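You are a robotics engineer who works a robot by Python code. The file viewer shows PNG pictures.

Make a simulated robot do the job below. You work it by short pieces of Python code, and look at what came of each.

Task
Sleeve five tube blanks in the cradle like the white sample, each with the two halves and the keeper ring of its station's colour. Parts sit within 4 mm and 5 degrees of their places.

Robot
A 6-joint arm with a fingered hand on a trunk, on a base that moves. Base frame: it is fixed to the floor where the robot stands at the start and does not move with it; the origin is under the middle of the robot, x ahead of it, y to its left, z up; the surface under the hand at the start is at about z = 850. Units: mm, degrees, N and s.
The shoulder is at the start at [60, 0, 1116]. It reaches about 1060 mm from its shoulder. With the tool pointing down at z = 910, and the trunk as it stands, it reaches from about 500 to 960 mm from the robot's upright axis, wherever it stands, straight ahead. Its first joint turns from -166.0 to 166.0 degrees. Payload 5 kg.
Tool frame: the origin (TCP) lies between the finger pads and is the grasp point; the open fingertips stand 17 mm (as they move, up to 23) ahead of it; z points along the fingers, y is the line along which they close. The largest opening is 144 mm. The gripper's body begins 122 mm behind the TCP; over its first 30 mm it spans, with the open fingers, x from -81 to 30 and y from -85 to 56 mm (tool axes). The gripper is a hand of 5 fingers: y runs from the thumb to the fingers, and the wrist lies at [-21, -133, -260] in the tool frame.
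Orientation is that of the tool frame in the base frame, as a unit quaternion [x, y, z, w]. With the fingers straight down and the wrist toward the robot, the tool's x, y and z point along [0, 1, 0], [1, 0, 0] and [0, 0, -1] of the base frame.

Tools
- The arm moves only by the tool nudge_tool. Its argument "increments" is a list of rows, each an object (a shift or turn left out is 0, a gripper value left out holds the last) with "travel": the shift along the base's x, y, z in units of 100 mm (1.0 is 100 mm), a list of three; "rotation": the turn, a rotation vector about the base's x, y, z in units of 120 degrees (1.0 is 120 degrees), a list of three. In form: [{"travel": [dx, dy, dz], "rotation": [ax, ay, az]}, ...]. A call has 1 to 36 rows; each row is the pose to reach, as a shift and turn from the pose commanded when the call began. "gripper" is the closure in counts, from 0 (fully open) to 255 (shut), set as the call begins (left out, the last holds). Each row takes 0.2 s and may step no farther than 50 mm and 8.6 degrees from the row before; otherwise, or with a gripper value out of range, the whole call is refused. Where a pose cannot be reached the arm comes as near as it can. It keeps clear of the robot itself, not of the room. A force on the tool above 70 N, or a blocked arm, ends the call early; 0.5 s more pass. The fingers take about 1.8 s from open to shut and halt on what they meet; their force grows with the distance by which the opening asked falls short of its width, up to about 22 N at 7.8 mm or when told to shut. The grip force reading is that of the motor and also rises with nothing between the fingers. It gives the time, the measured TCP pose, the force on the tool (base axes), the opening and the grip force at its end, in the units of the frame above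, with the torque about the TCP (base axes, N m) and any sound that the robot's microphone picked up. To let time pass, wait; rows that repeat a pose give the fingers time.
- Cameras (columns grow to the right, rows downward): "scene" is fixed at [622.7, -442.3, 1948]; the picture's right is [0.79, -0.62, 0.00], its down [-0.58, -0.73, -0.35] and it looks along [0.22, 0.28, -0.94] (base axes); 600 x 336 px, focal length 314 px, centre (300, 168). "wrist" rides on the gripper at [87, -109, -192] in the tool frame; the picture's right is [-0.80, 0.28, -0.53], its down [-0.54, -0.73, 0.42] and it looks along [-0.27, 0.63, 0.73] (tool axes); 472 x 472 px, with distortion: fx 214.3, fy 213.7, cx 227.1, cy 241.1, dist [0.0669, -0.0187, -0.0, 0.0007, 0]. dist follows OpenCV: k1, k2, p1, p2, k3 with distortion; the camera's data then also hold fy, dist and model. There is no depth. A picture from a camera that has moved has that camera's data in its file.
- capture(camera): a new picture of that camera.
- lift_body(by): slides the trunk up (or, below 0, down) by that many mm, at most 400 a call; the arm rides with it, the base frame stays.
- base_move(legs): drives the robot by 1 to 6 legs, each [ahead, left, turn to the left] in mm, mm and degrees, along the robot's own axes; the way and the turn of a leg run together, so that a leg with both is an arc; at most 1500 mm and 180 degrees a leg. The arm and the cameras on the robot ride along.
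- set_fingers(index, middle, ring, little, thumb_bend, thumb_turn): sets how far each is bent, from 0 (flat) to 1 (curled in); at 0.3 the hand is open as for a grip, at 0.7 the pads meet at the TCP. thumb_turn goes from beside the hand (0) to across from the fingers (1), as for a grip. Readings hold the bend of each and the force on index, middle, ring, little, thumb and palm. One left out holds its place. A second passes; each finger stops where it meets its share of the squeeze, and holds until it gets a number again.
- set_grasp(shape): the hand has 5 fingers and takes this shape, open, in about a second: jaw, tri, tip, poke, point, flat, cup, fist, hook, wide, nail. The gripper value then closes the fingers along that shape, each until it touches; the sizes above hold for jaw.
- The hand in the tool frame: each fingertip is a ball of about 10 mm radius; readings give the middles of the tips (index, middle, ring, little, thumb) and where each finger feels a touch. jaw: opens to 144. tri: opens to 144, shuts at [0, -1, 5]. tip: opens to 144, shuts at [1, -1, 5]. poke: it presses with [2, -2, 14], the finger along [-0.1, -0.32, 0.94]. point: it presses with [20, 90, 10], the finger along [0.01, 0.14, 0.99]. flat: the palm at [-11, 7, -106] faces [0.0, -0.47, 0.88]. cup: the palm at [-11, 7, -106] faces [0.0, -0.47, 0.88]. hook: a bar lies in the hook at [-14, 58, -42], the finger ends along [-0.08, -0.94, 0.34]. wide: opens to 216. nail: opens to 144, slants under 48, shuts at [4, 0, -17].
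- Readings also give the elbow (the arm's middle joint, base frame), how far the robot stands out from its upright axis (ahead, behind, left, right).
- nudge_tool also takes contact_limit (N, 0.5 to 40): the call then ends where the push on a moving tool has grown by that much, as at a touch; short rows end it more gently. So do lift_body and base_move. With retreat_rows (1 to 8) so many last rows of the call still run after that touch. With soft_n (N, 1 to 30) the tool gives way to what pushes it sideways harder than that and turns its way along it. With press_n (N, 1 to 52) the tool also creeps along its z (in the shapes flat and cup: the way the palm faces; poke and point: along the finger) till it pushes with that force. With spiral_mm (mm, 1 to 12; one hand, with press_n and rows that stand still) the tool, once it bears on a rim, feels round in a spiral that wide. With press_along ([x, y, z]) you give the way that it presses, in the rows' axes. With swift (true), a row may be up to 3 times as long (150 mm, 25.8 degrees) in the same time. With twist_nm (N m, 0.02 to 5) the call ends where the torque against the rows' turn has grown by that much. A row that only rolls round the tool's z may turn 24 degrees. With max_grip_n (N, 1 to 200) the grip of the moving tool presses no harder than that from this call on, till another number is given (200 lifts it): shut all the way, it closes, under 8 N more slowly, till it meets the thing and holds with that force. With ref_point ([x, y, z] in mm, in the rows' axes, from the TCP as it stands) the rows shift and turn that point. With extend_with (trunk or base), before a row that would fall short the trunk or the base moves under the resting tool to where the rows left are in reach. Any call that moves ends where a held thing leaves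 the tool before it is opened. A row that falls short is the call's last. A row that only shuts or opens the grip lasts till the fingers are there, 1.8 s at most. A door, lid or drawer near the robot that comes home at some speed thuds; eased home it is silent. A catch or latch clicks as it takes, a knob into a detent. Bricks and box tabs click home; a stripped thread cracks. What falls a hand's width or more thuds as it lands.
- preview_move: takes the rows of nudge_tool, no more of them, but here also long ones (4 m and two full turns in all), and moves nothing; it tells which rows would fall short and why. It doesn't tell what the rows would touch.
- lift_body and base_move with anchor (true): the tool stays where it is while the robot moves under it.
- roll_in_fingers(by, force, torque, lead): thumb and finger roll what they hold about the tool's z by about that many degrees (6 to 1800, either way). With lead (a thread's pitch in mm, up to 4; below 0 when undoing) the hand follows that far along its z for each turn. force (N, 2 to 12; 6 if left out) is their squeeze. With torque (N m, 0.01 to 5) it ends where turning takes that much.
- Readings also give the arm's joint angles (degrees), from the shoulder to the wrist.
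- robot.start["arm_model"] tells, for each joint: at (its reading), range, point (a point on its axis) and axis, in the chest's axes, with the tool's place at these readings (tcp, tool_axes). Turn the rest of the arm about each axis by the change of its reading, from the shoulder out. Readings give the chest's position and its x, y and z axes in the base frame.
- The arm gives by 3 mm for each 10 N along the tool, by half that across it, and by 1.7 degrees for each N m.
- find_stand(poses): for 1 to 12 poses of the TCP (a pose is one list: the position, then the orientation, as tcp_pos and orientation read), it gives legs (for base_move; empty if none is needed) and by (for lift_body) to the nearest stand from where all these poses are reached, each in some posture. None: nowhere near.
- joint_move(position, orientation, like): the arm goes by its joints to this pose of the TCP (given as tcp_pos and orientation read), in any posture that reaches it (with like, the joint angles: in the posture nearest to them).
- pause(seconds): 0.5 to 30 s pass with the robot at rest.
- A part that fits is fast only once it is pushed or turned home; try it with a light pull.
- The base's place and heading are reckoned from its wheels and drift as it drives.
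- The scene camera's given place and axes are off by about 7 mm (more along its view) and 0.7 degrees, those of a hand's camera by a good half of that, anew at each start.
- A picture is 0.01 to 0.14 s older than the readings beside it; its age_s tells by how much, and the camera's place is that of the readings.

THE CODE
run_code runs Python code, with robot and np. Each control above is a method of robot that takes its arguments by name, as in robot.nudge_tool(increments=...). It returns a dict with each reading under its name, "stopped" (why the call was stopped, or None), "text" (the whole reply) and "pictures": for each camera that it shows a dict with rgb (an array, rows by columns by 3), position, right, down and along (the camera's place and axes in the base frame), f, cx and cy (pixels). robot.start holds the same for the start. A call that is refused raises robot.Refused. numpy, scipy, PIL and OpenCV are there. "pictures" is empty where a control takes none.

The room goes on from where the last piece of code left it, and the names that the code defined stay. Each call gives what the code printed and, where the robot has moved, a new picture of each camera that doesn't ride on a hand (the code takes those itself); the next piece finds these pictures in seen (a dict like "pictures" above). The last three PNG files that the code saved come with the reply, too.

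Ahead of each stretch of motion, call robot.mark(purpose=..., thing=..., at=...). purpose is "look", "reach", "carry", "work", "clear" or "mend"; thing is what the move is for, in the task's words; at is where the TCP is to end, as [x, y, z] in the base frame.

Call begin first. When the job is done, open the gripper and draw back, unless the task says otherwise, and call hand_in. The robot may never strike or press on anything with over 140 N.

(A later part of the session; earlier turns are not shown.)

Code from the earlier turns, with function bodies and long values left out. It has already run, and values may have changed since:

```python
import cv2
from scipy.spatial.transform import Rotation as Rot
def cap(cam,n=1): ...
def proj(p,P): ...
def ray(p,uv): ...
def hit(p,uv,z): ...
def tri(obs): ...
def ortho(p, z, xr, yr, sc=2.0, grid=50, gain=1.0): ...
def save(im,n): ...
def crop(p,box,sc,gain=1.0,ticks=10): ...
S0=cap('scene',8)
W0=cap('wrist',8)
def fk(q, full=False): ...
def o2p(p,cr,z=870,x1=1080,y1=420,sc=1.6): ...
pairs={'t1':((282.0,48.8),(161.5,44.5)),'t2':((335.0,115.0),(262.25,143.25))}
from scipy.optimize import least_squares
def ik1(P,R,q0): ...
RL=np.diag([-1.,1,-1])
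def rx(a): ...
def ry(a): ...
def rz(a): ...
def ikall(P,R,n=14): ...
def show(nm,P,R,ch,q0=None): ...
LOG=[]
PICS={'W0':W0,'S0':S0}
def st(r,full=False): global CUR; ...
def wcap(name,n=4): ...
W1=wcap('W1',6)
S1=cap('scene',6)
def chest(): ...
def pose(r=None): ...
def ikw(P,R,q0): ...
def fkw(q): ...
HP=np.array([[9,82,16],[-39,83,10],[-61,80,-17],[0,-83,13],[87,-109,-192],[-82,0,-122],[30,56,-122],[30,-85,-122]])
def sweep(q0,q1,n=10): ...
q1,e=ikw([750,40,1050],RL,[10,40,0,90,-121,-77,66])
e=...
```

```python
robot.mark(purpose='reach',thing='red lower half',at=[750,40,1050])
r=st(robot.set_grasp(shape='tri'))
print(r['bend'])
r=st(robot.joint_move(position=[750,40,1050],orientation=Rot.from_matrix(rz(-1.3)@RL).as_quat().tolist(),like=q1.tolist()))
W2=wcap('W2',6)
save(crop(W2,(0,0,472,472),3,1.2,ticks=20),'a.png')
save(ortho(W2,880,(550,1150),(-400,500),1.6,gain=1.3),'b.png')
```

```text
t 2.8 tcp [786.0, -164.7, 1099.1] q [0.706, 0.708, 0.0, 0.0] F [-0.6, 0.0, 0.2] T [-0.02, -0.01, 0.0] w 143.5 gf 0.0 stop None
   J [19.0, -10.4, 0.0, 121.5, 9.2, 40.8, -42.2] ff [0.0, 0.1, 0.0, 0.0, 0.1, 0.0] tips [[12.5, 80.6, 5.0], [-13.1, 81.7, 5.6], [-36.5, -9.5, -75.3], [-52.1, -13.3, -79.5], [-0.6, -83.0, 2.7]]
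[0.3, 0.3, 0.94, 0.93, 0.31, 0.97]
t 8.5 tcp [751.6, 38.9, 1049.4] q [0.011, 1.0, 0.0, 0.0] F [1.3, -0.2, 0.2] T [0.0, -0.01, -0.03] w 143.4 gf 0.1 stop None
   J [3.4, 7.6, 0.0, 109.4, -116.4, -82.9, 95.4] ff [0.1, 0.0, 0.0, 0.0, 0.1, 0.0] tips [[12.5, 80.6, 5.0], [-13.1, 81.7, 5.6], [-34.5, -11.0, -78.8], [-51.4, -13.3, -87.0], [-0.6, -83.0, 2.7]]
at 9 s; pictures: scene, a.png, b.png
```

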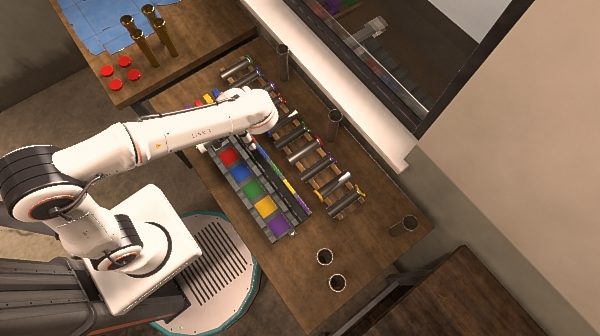

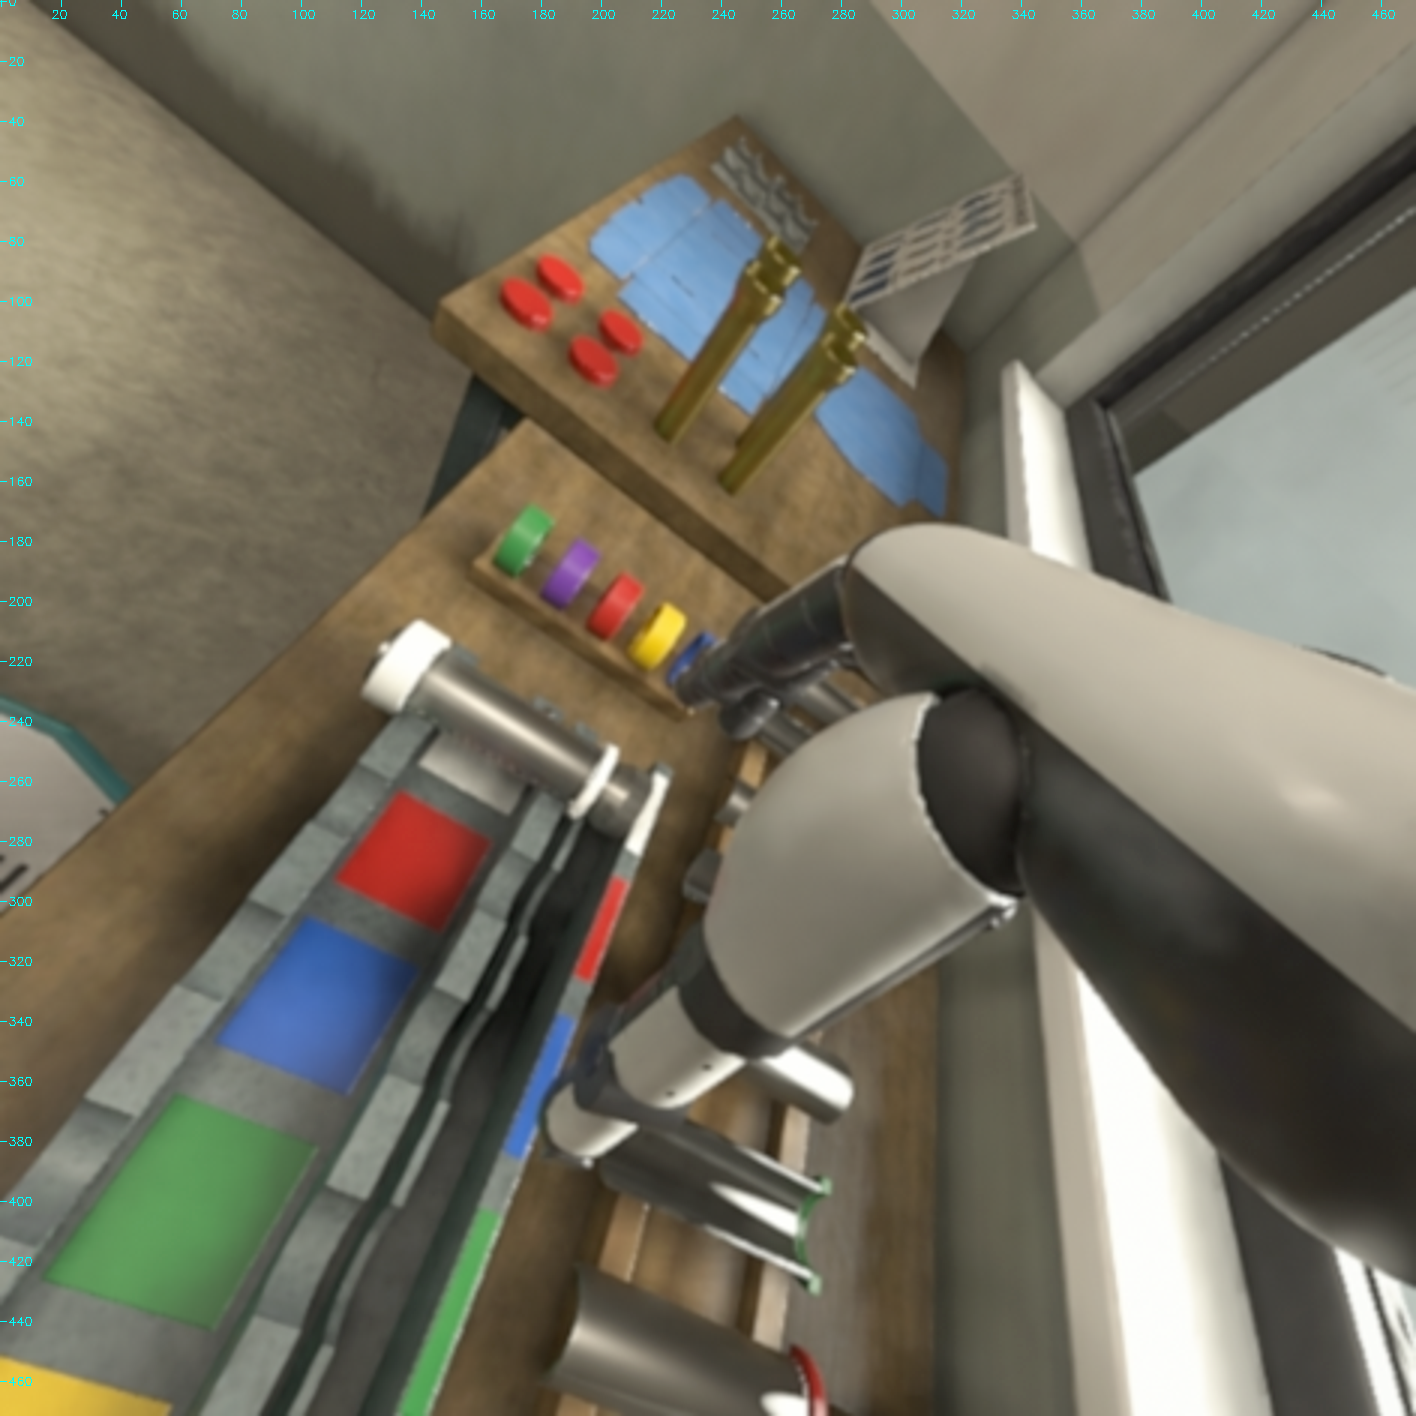

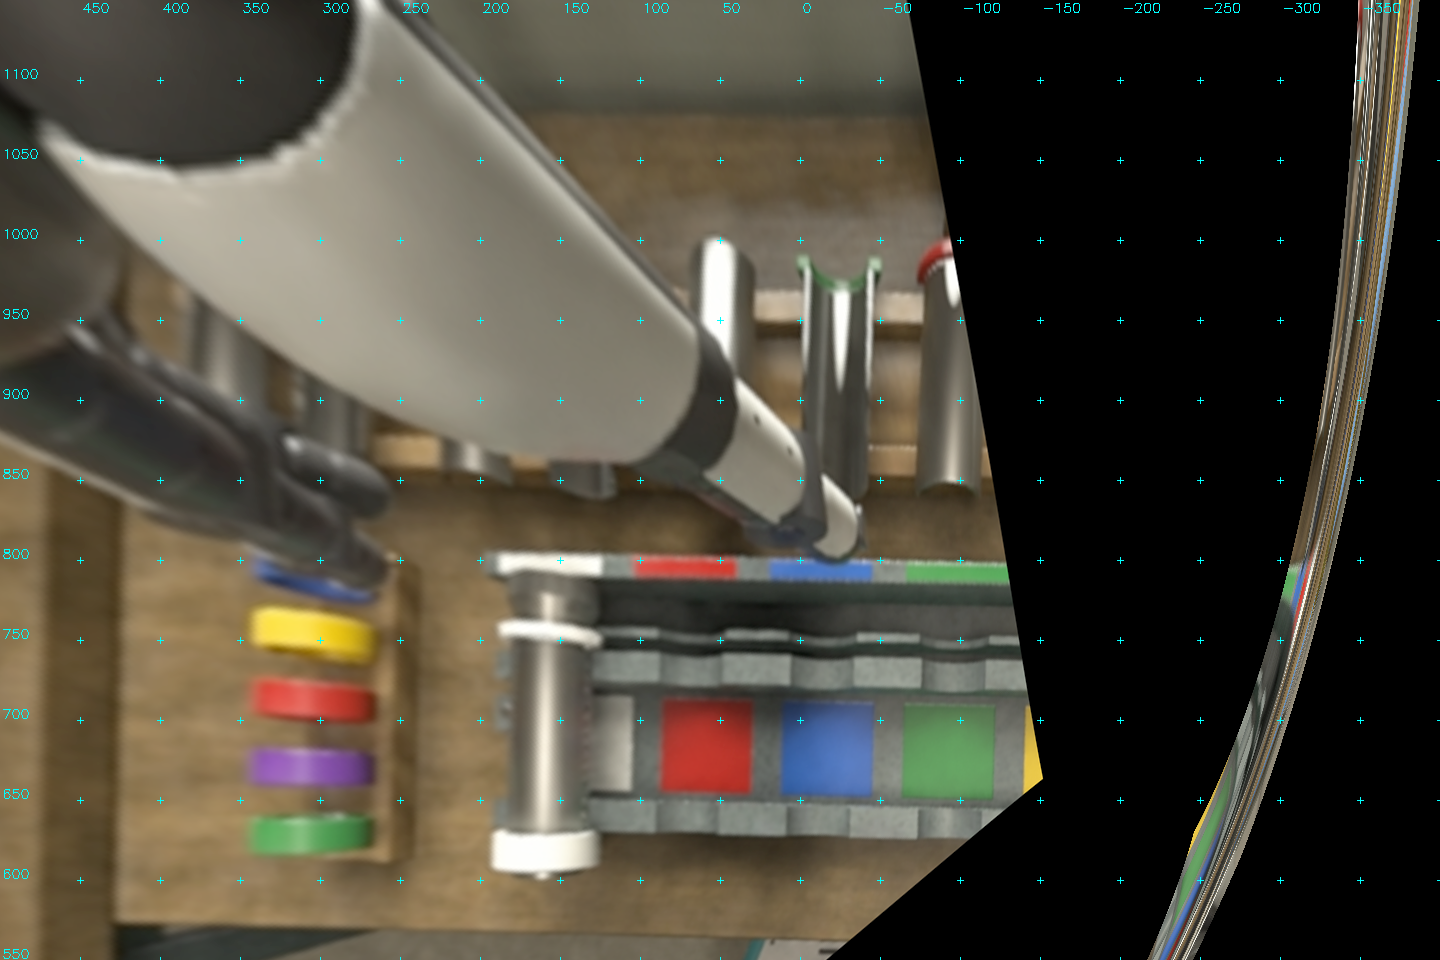

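```python
from scipy.ndimage import map_coordinates
CAL={'he':np.zeros(6),'sc':np.zeros(6),'w0':np.zeros(3)}
def adj(p,cal=None):
    cal=cal or CAL
    q=dict(p); A=np.stack([p['right'],p['down'],p['along']],1); A=Rot.from_matrix(A).as_matrix()
    d=cal['he'] if 'dist' in p else cal['sc']
    pos=p['position']+A@d[:3]; A=A@Rot.from_rotvec(np.radians(d[3:])).as_matrix()
    if p.get('pre'):
        R=rz(cal['w0'][2]); pos=R@pos+np.r_[cal['w0'][:2],0]; A=R@A
    if 'dp' in p:
        pos=pos+p['dp'][:3]; A=Rot.from_rotvec(np.radians(p['dp'][3:])).as_matrix()@A
    q['position']=pos; q['right'],q['down'],q['along']=A[:,0],A[:,1],A[:,2]; return q
W0['pre']=True
COLS=['red','blue','green','yellow','purple']
G=dict(x0=682.,y0=-96.,a=-1.3,p=80.,pw=60.,pl=60.,pz=862.,sx=106.,sw=12.,sl=62.,sz=900.)
def c2w(u,v,z,g=None):
    g=g or G; a=np.radians(g['a']); u=np.asarray(u,float); v=np.asarray(v,float)
    return np.stack(np.broadcast_arrays(g['x0']+u*np.cos(a)-v*np.sin(a),g['y0']+u*np.sin(a)+v*np.cos(a),np.asarray(z,float)),-1)
def edges_of(g):
    E={}
    for i,c in enumerate(COLS):
        v=(2-i)*g['p']
        for nm,uc,du,dv,z in [('p',0,g['pl']/2,g['pw']/2,g['pz']),('s',g['sx'],g['sw']/2,g['sl']/2,g['sz'])]:
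            C=[c2w(uc+a*du,v+b*dv,z,g) for a,b in [(-1,-1),(1,-1),(1,1),(-1,1)]]
            for k,en in enumerate(['R','F','L','N']): E[(nm,c,en)]=(C[k],C[(k+1)%4],c2w(uc,v,z,g))
    return E
def chroma(p,c):
    im=p['rgbf']; R,Gc,B=im[...,0],im[...,1],im[...,2]
    return {'red':R-(Gc+B)/2,'blue':B-R,'green':Gc-(R+B)/2,'yellow':(R+Gc)/2-B,'purple':(R+B)/2-Gc}[c]
def find_edges(p,keys,rad=5):
    pa=adj(p); E=edges_of(G); out=[]
    for k in keys:
        A,B,Cn=E[k]; ch=chroma(p,k[1]); L=np.linalg.norm(B-A)
        for s in (np.linspace(.2,.8,5) if L>30 else [.5]):
            P=A+s*(B-A); uv=proj(pa,P); t=proj(pa,P+(B-A)*.01)-uv; t/=np.linalg.norm(t); n=np.array([-t[1],t[0]])
            if n@(proj(pa,Cn)-uv)>0: n=-n
            H,Wd=ch.shape
            if not(rad+1<uv[0]<Wd-rad-2 and rad+1<uv[1]<H-rad-2): continue
            if (P-pa['position'])@pa['along']<0.35*np.linalg.norm(P-pa['position']): continue
            d=np.arange(-rad,rad+.01,.1); pr=map_coordinates(ch,[uv[1]+d*n[1],uv[0]+d*n[0]],order=1)
            from scipy.ndimage import gaussian_filter1d
            gr=-gaussian_filter1d(pr,6,order=1,mode='nearest'); j=np.argmax(gr)
            if pr.max()-pr.min()<14 or j<5 or j>len(d)-6: continue
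            w=np.clip(gr-gr[j]*.4,0,None)*(np.abs(d-d[j])<2.5); dd=(w*d).sum()/w.sum()
            out.append((k,s,uv+dd*n,n))
    return out
def K(nm,cols,ens='RFLN'): return [(nm,c,e) for c in cols for e in ens]
VIS={'W0':K('p',COLS[:4],'RFL')+K('s',COLS[:4]),
     'W1':K('p',COLS[1:])+K('s',COLS[1:4])+K('s',['red'],'RFN'),
     'W2':K('p',COLS[:3])+K('p',['yellow'],'L')+K('s',['red','green'])+K('s',['blue'],'RLN'),
     'S0':K('p',['red','green','yellow','purple'],'RFL')+K('p',['blue'],'RF')+K('s',COLS)}
GK=list(G)
PTS={}  # name -> list of (view,uv)
def ba(iters=3,rads=(7,4,3),verbose=True):
    for it in range(iters):
        obs={v:find_edges(PICS[v],VIS[v],rad=rads[it]) for v in VIS}
        wv=[v for v in VIS if v[0]=='W']; pn=list(PTS)
        P0=[tri([(adj(PICS[v]),uv) for v,uv in PTS[n]])[0] for n in pn]
        x0=np.r_[[G[k] for k in GK],CAL['he'],CAL['sc'],CAL['w0'],np.zeros(6*len(wv)),np.ravel(P0)]
        def unpack(x):
            g=dict(G); g.update(zip(GK,x[:len(GK)])); o=len(GK); cal={'he':x[o:o+6],'sc':x[o+6:o+12],'w0':x[o+12:o+15]}; o+=15
            return g,cal,x[o:o+6*len(wv)].reshape(-1,6),x[o+6*len(wv):].reshape(-1,3)
        def f(x):
            g,cal,dp,PP=unpack(x); E=edges_of(g); res=[]; cams={}
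            for v in set(VIS)|{v for n in pn for v,_ in PTS[n]}:
                p=dict(PICS[v]); p.pop('dp',None)
                if v in wv: p['dp']=dp[wv.index(v)]
                cams[v]=adj(p,cal)
            for v in VIS:
                if not obs[v]: continue
                P=np.array([E[k][0]+s*(E[k][1]-E[k][0]) for k,s,_,_ in obs[v]])
                res.append(((proj(cams[v],P)-np.array([o[2] for o in obs[v]]))*np.array([o[3] for o in obs[v]])).sum(1)/.4)
            for n,X in zip(pn,PP):
                for v,uv in PTS[n]: res.append((proj(cams[v],X)-uv)/.5)
            res+=[cal['he']/[2.5,2.5,3.5,.3,.3,.3],cal['sc']/[5,5,9,.6,.6,.6],cal['w0']/[3,3,.2],(dp/[.5,.5,.5,.07,.07,.07]).ravel()]
            return np.concatenate(res)
        s=least_squares(f,x0,loss='soft_l1',x_scale='jac')
        g,cal,dp,PP=unpack(s.x); G.update(g); CAL.update(cal)
        for v,d in zip(wv,dp): PICS[v]['dp']=d
    if verbose:
        sd=np.sqrt(np.diag(np.linalg.pinv(s.jac.T@s.jac)))
        print({k:(round(G[k],2),round(sd[i],2)) for i,k in enumerate(GK)}); print({k:v.round(2) for k,v in CAL.items()}, 'he sd',sd[len(GK):len(GK)+6].round(2))
        print({v:len(o) for v,o in obs.items()},'rms',np.sqrt(np.mean(s.fun**2)).round(2)); print({v:d.round(2).tolist() for v,d in zip(wv,dp)})
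        for n,X in zip(pn,PP): print(n,X.round(1))
    return dict(zip(pn,PP))
# initial scene-camera fit from hand-picked pairs
CAL['sc']=np.zeros(6)
def f(x):
    c=dict(CAL); c['sc']=x; pa=adj(S0,c); E=edges_of(G); res=[]
    for n,cn in [('r','red'),('b','blue'),('g','green'),('y','yellow')]:
        res+=list(proj(pa,E[('p',cn,'F')][1])-pairs[n+'pL'][0])+list(proj(pa,E[('p',cn,'F')][0])-pairs[n+'pR'][0])
    return np.r_[res,x/[5,5,9,.6,.6,.6]*.3]
CAL['sc']=least_squares(f,np.zeros(6)).x; print(CAL['sc'])
PTS['t1']=[('S0',np.array([282.0,48.8])),('W0',np.array([161.5,44.5])),('W1',np.array([168/3-.5,108/3-.5]))]
PTS['t2']=[('S0',np.array([335.0,115.0])),('W0',np.array([262.25,143.25])),('W1',np.array([650/3-.5,528/3-.5]))]
PTS['t4']=[('S0',np.array([324.5,256.0])),('W1',np.array([1006/3-.5,1309/3-.5]))]
ba()
```

```text
[ 0.10175402  3.50490945 -3.55888268 -0.92927457  0.0430561   0.20726403]
{'x0': (np.float64(684.13), np.float64(0.76)), 'y0': (np.float64(-93.21), np.float64(0.74)), 'a': (np.float64(-1.28), np.float64(0.29)), 'p': (np.float64(80.1), np.float64(0.66)), 'pw': (np.float64(60.0), np.float64(0.5)), 'pl': (np.float64(61.79), np.float64(0.53)), 'pz': (np.float64(859.8), np.float64(5.53)), 'sx': (np.float64(102.88), np.float64(0.86)), 'sw': (np.float64(10.67), np.float64(0.19)), 'sl': (np.float64(60.23), np.float64(0.57)), 'sz': (np.float64(902.05), np.float64(5.28))}
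{'he': array([ 2.3 ,  2.84, -0.59,  0.38,  0.05,  0.11]), 'sc': array([ 0.83,  6.99, -0.45, -0.53,  0.06, -0.13]), 'w0': array([-0.97,  0.67,  0.03])} he sd [2.19 1.95 2.76 0.22 0.17 0.23]
{'W0': 108, 'W1': 119, 'W2': 95, 'S0': 130} rms 0.58
{'W0': [-0.03, 0.02, 0.14, 0.02, 0.01, 0.0], 'W1': [-0.05, -0.02, -0.52, 0.01, 0.0, 0.06], 'W2': [0.1, 0.03, 0.27, 0.03, -0.02, -0.06]}
t1 [1062.6  222.1 1022.6]
t2 [1038.6 -105.4 1020.7]
t4 [ 719.8 -434.5 1024.9]
at 9 s; pictures: none, as the robot has not moved
```

```python
def corth(p,z,ur,vr,sc=4,gain=1.3,grid=20,lab=''):
    pa=adj(p); us=ur[1]-(np.arange(int((ur[1]-ur[0])*sc))+0)/sc; vs=vr[1]-(np.arange(int((vr[1]-vr[0])*sc))+0)/sc
    U,V=np.meshgrid(us,vs,indexing='ij'); P=c2w(U,V,np.full_like(U,z))
    uv=proj(pa,P).astype(np.float32)
    d=P-pa['position']; bad=(d@pa['along'])<0.4*np.linalg.norm(d,axis=-1); uv[bad]=-10
    im=cv2.remap(p['rgb'],uv[...,0],uv[...,1],cv2.INTER_CUBIC)
    im=np.clip(255*(im/255.)**(1/gain),0,255).astype(np.uint8).copy()
    for u in np.arange(np.ceil(ur[0]/grid)*grid,ur[1],grid):
        r=int(round((ur[1]-u)*sc)); cv2.putText(im,'%d'%u,(2,r+4),0,0.42,(0,255,255),1)
        for v in np.arange(np.ceil(vr[0]/grid)*grid,vr[1],grid):
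            cv2.drawMarker(im,(int(round((vr[1]-v)*sc)),r),(0,255,255),cv2.MARKER_CROSS,5,1)
    for v in np.arange(np.ceil(vr[0]/grid)*grid,vr[1],grid):
        cv2.putText(im,'%d'%v,(int(round((vr[1]-v)*sc))-10,12),0,0.42,(0,255,255),1)
    cv2.putText(im,lab,(40,30),0,0.6,(255,255,0),1)
    return im
save(np.vstack([corth(PICS[v],882,(-90,120),(-130,300),3.6,lab=v) for v in ['W0','W2']]),'a.png')
save(np.vstack([corth(PICS[v],882,(-90,120),(-220,210),3.6,lab=v) for v in ['W1','S0']]),'b.png')
save(crop(W2,(110,195,235,295),12,1.3),'c.png')
```

```text
at 9 s; pictures: a.png, b.png, c.png
```

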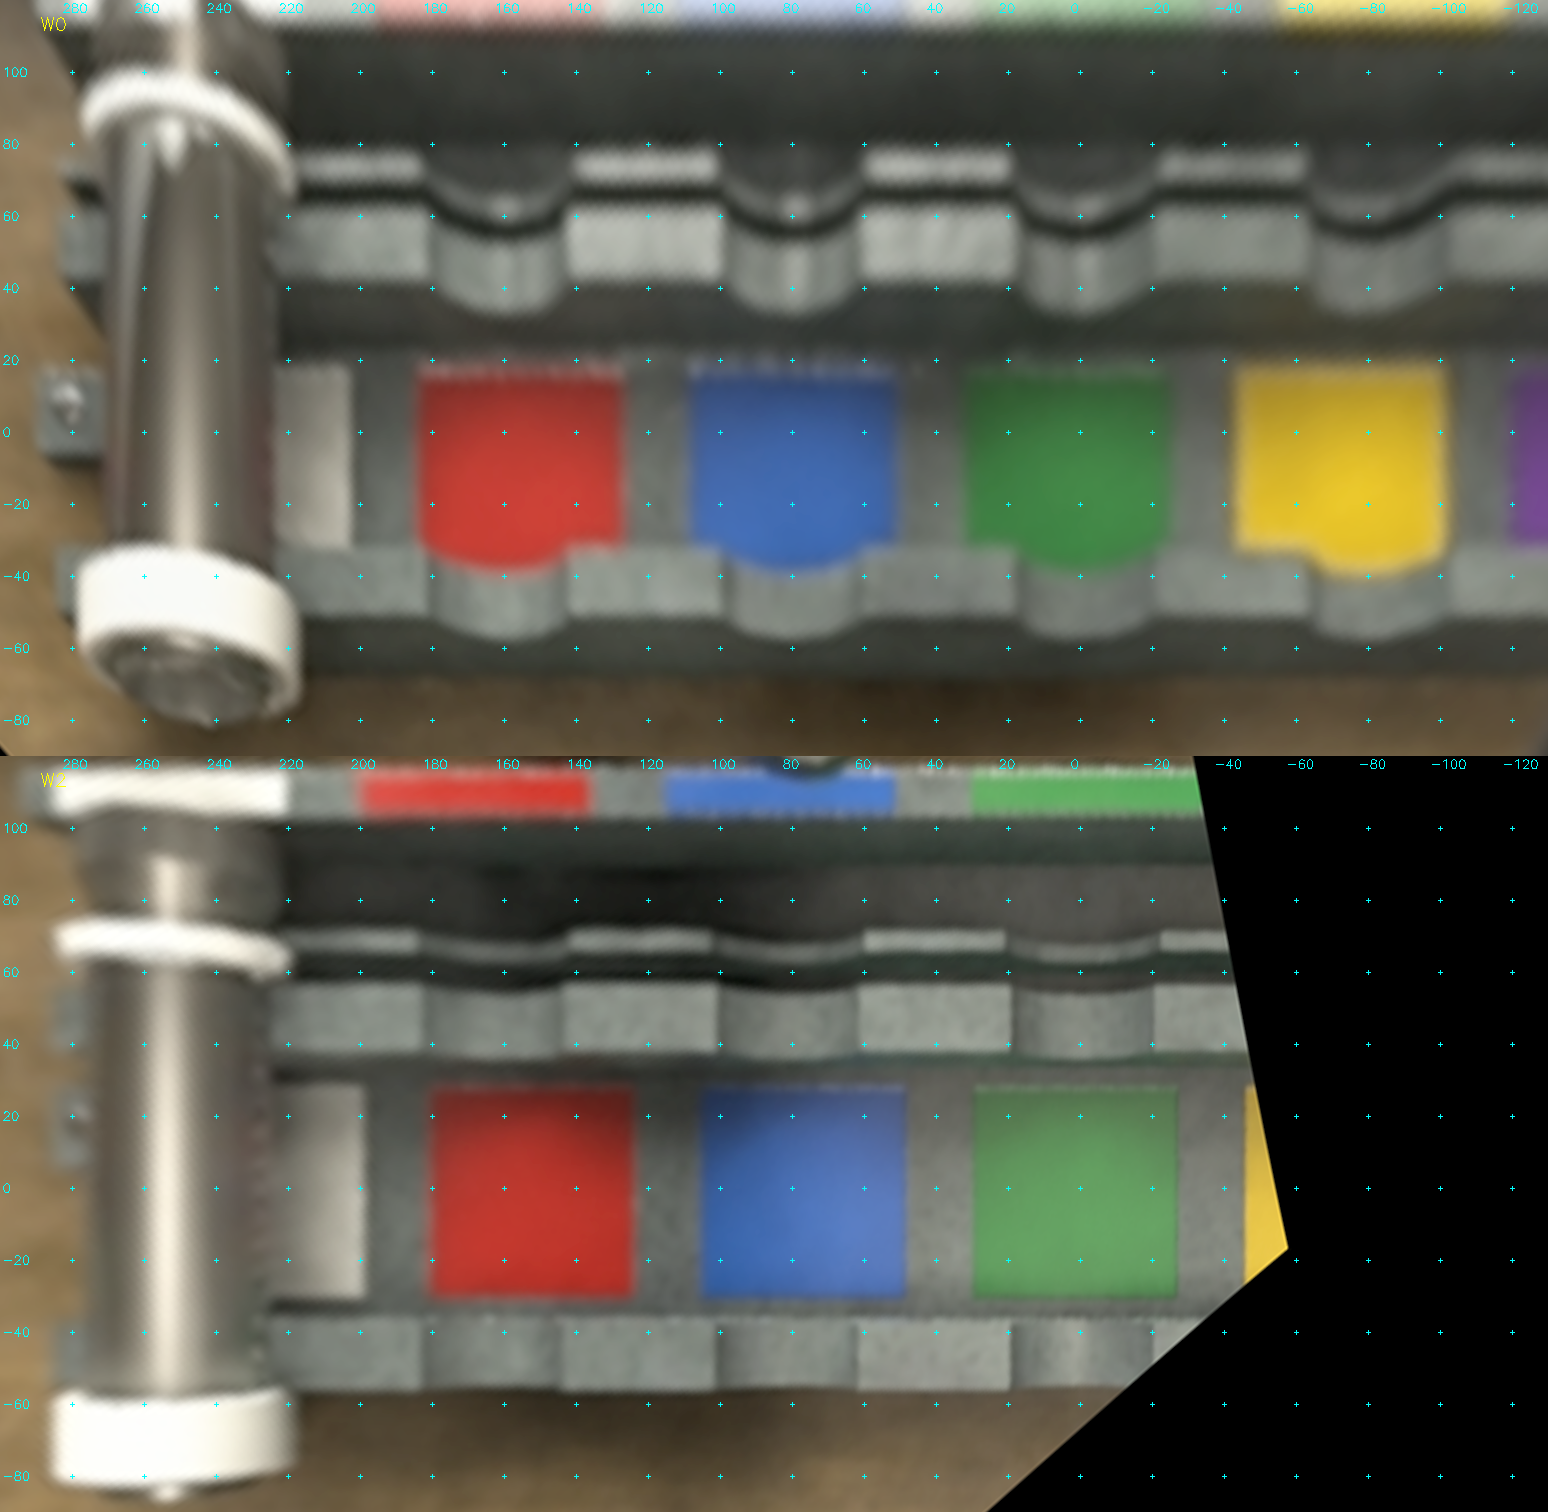

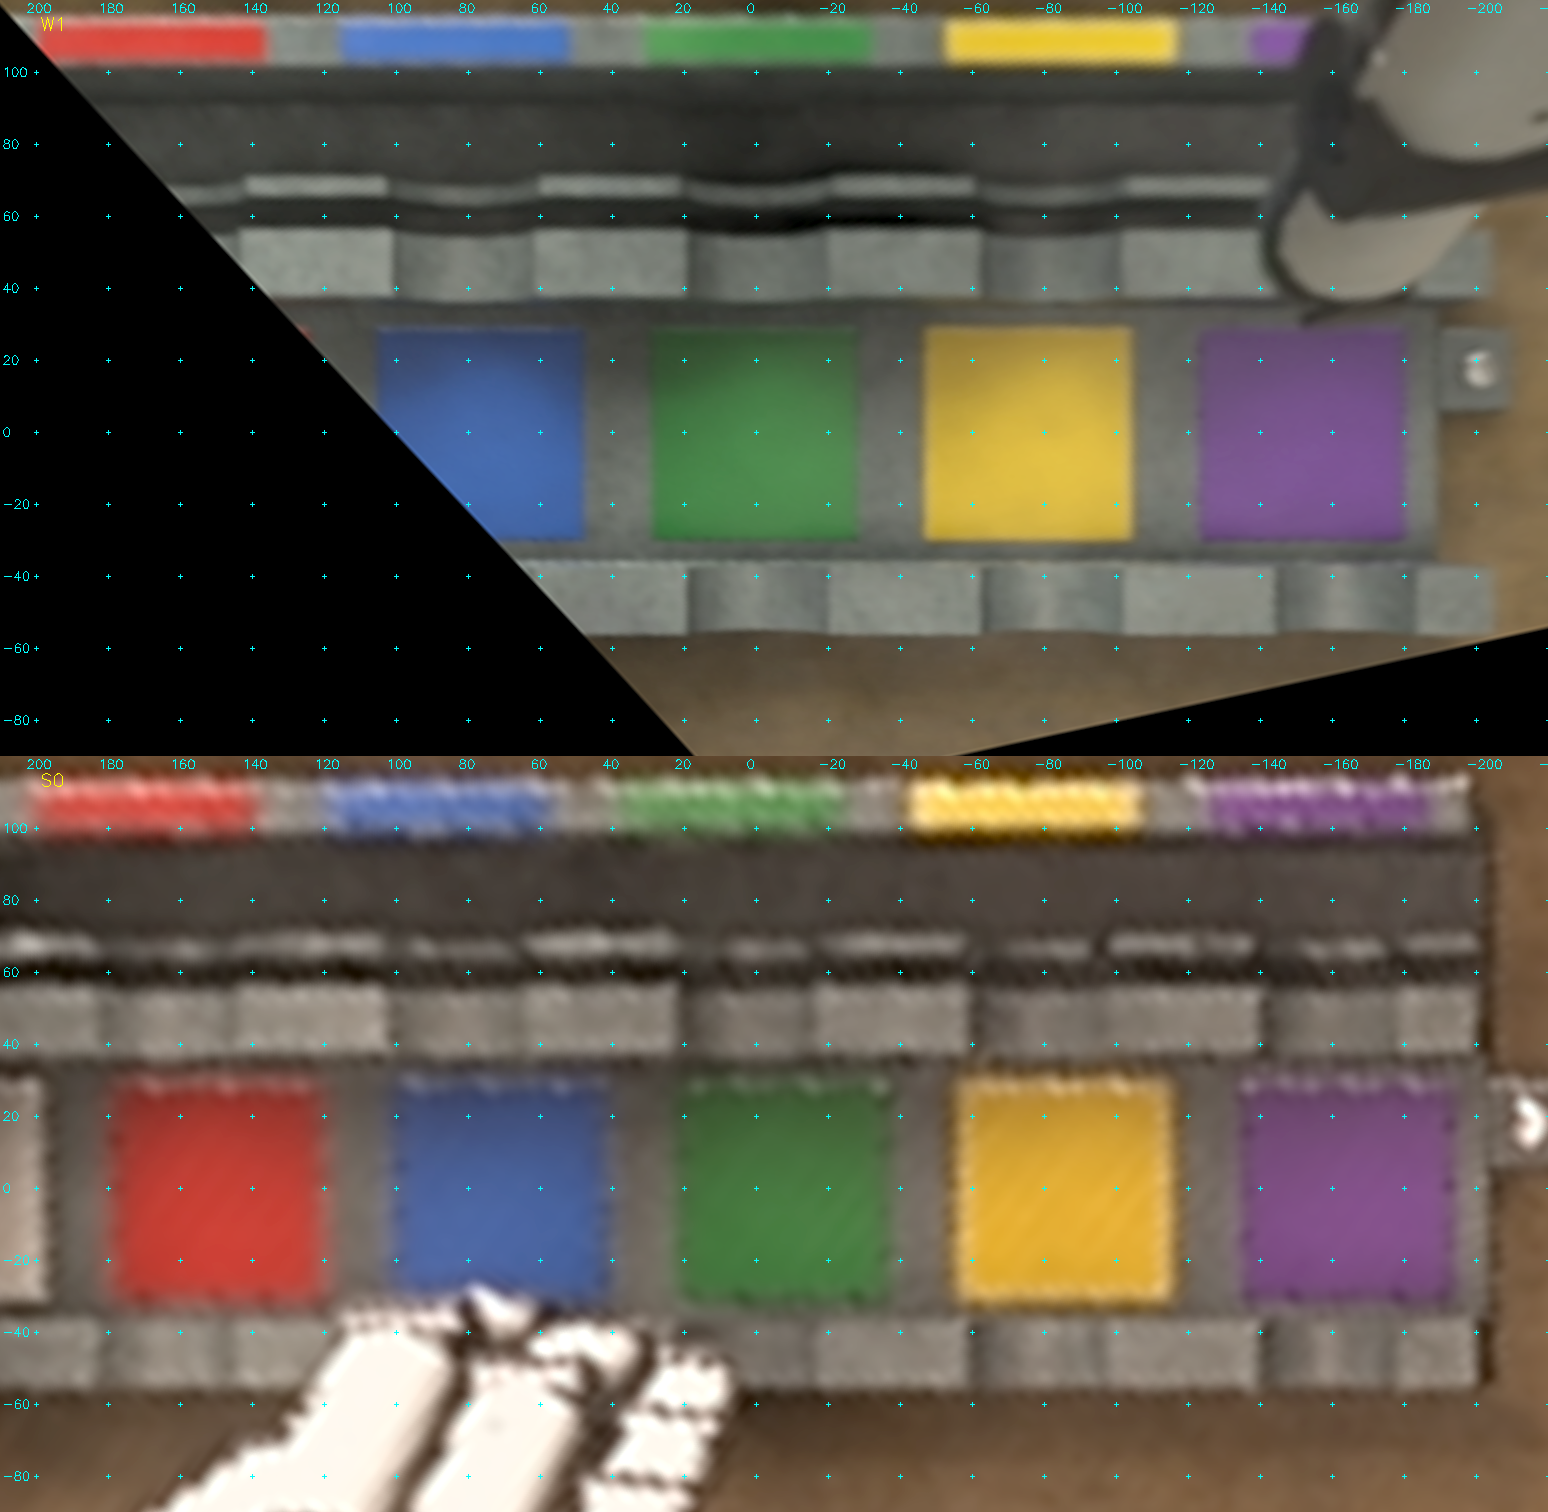

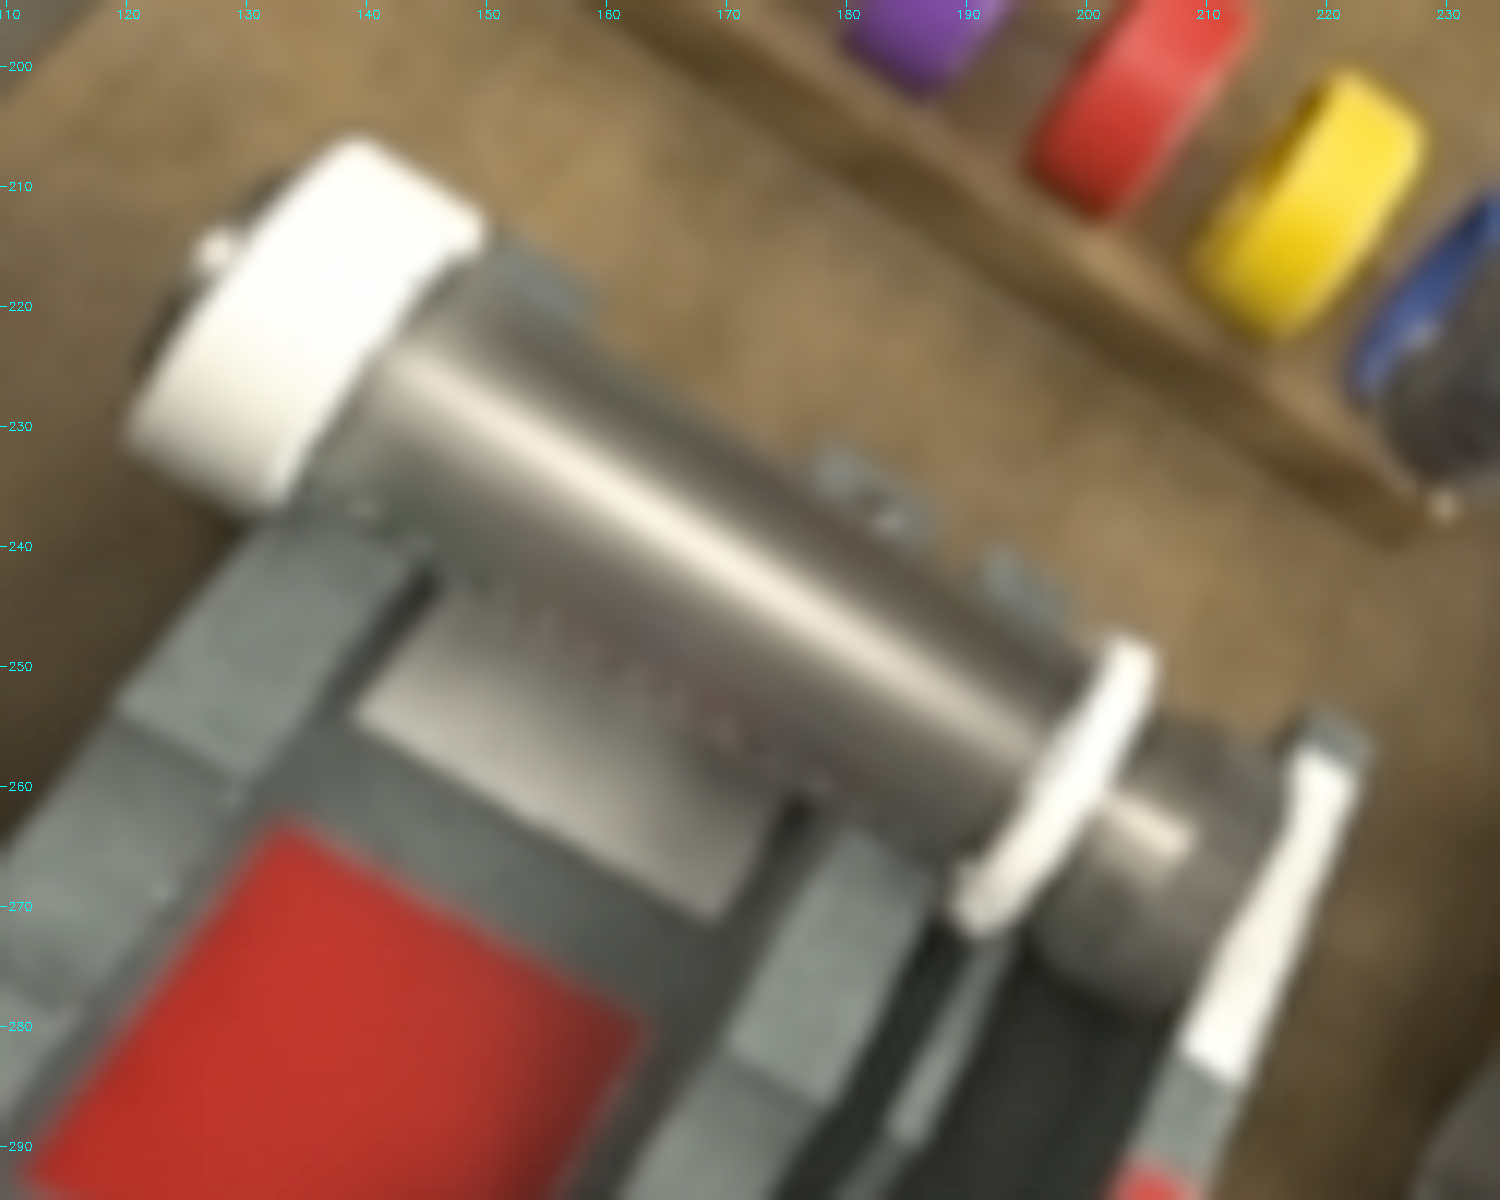

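```python
save(np.vstack([corth(PICS[v],888,(140,330),(-200,260),3.4,lab=v) for v in ['W1','W0']]),'a.png')
save(np.vstack([corth(PICS[v],888,(140,330),(-260,500),2.2,lab=v) for v in ['S0','W0','W1']]),'b.png')
save(np.hstack([corth(PICS[v],888,(140,330),(-30,130),5,lab=v) for v in ['W1','W2']]),'c.png')
```

```text
at 9 s; pictures: a.png, b.png, c.png
```

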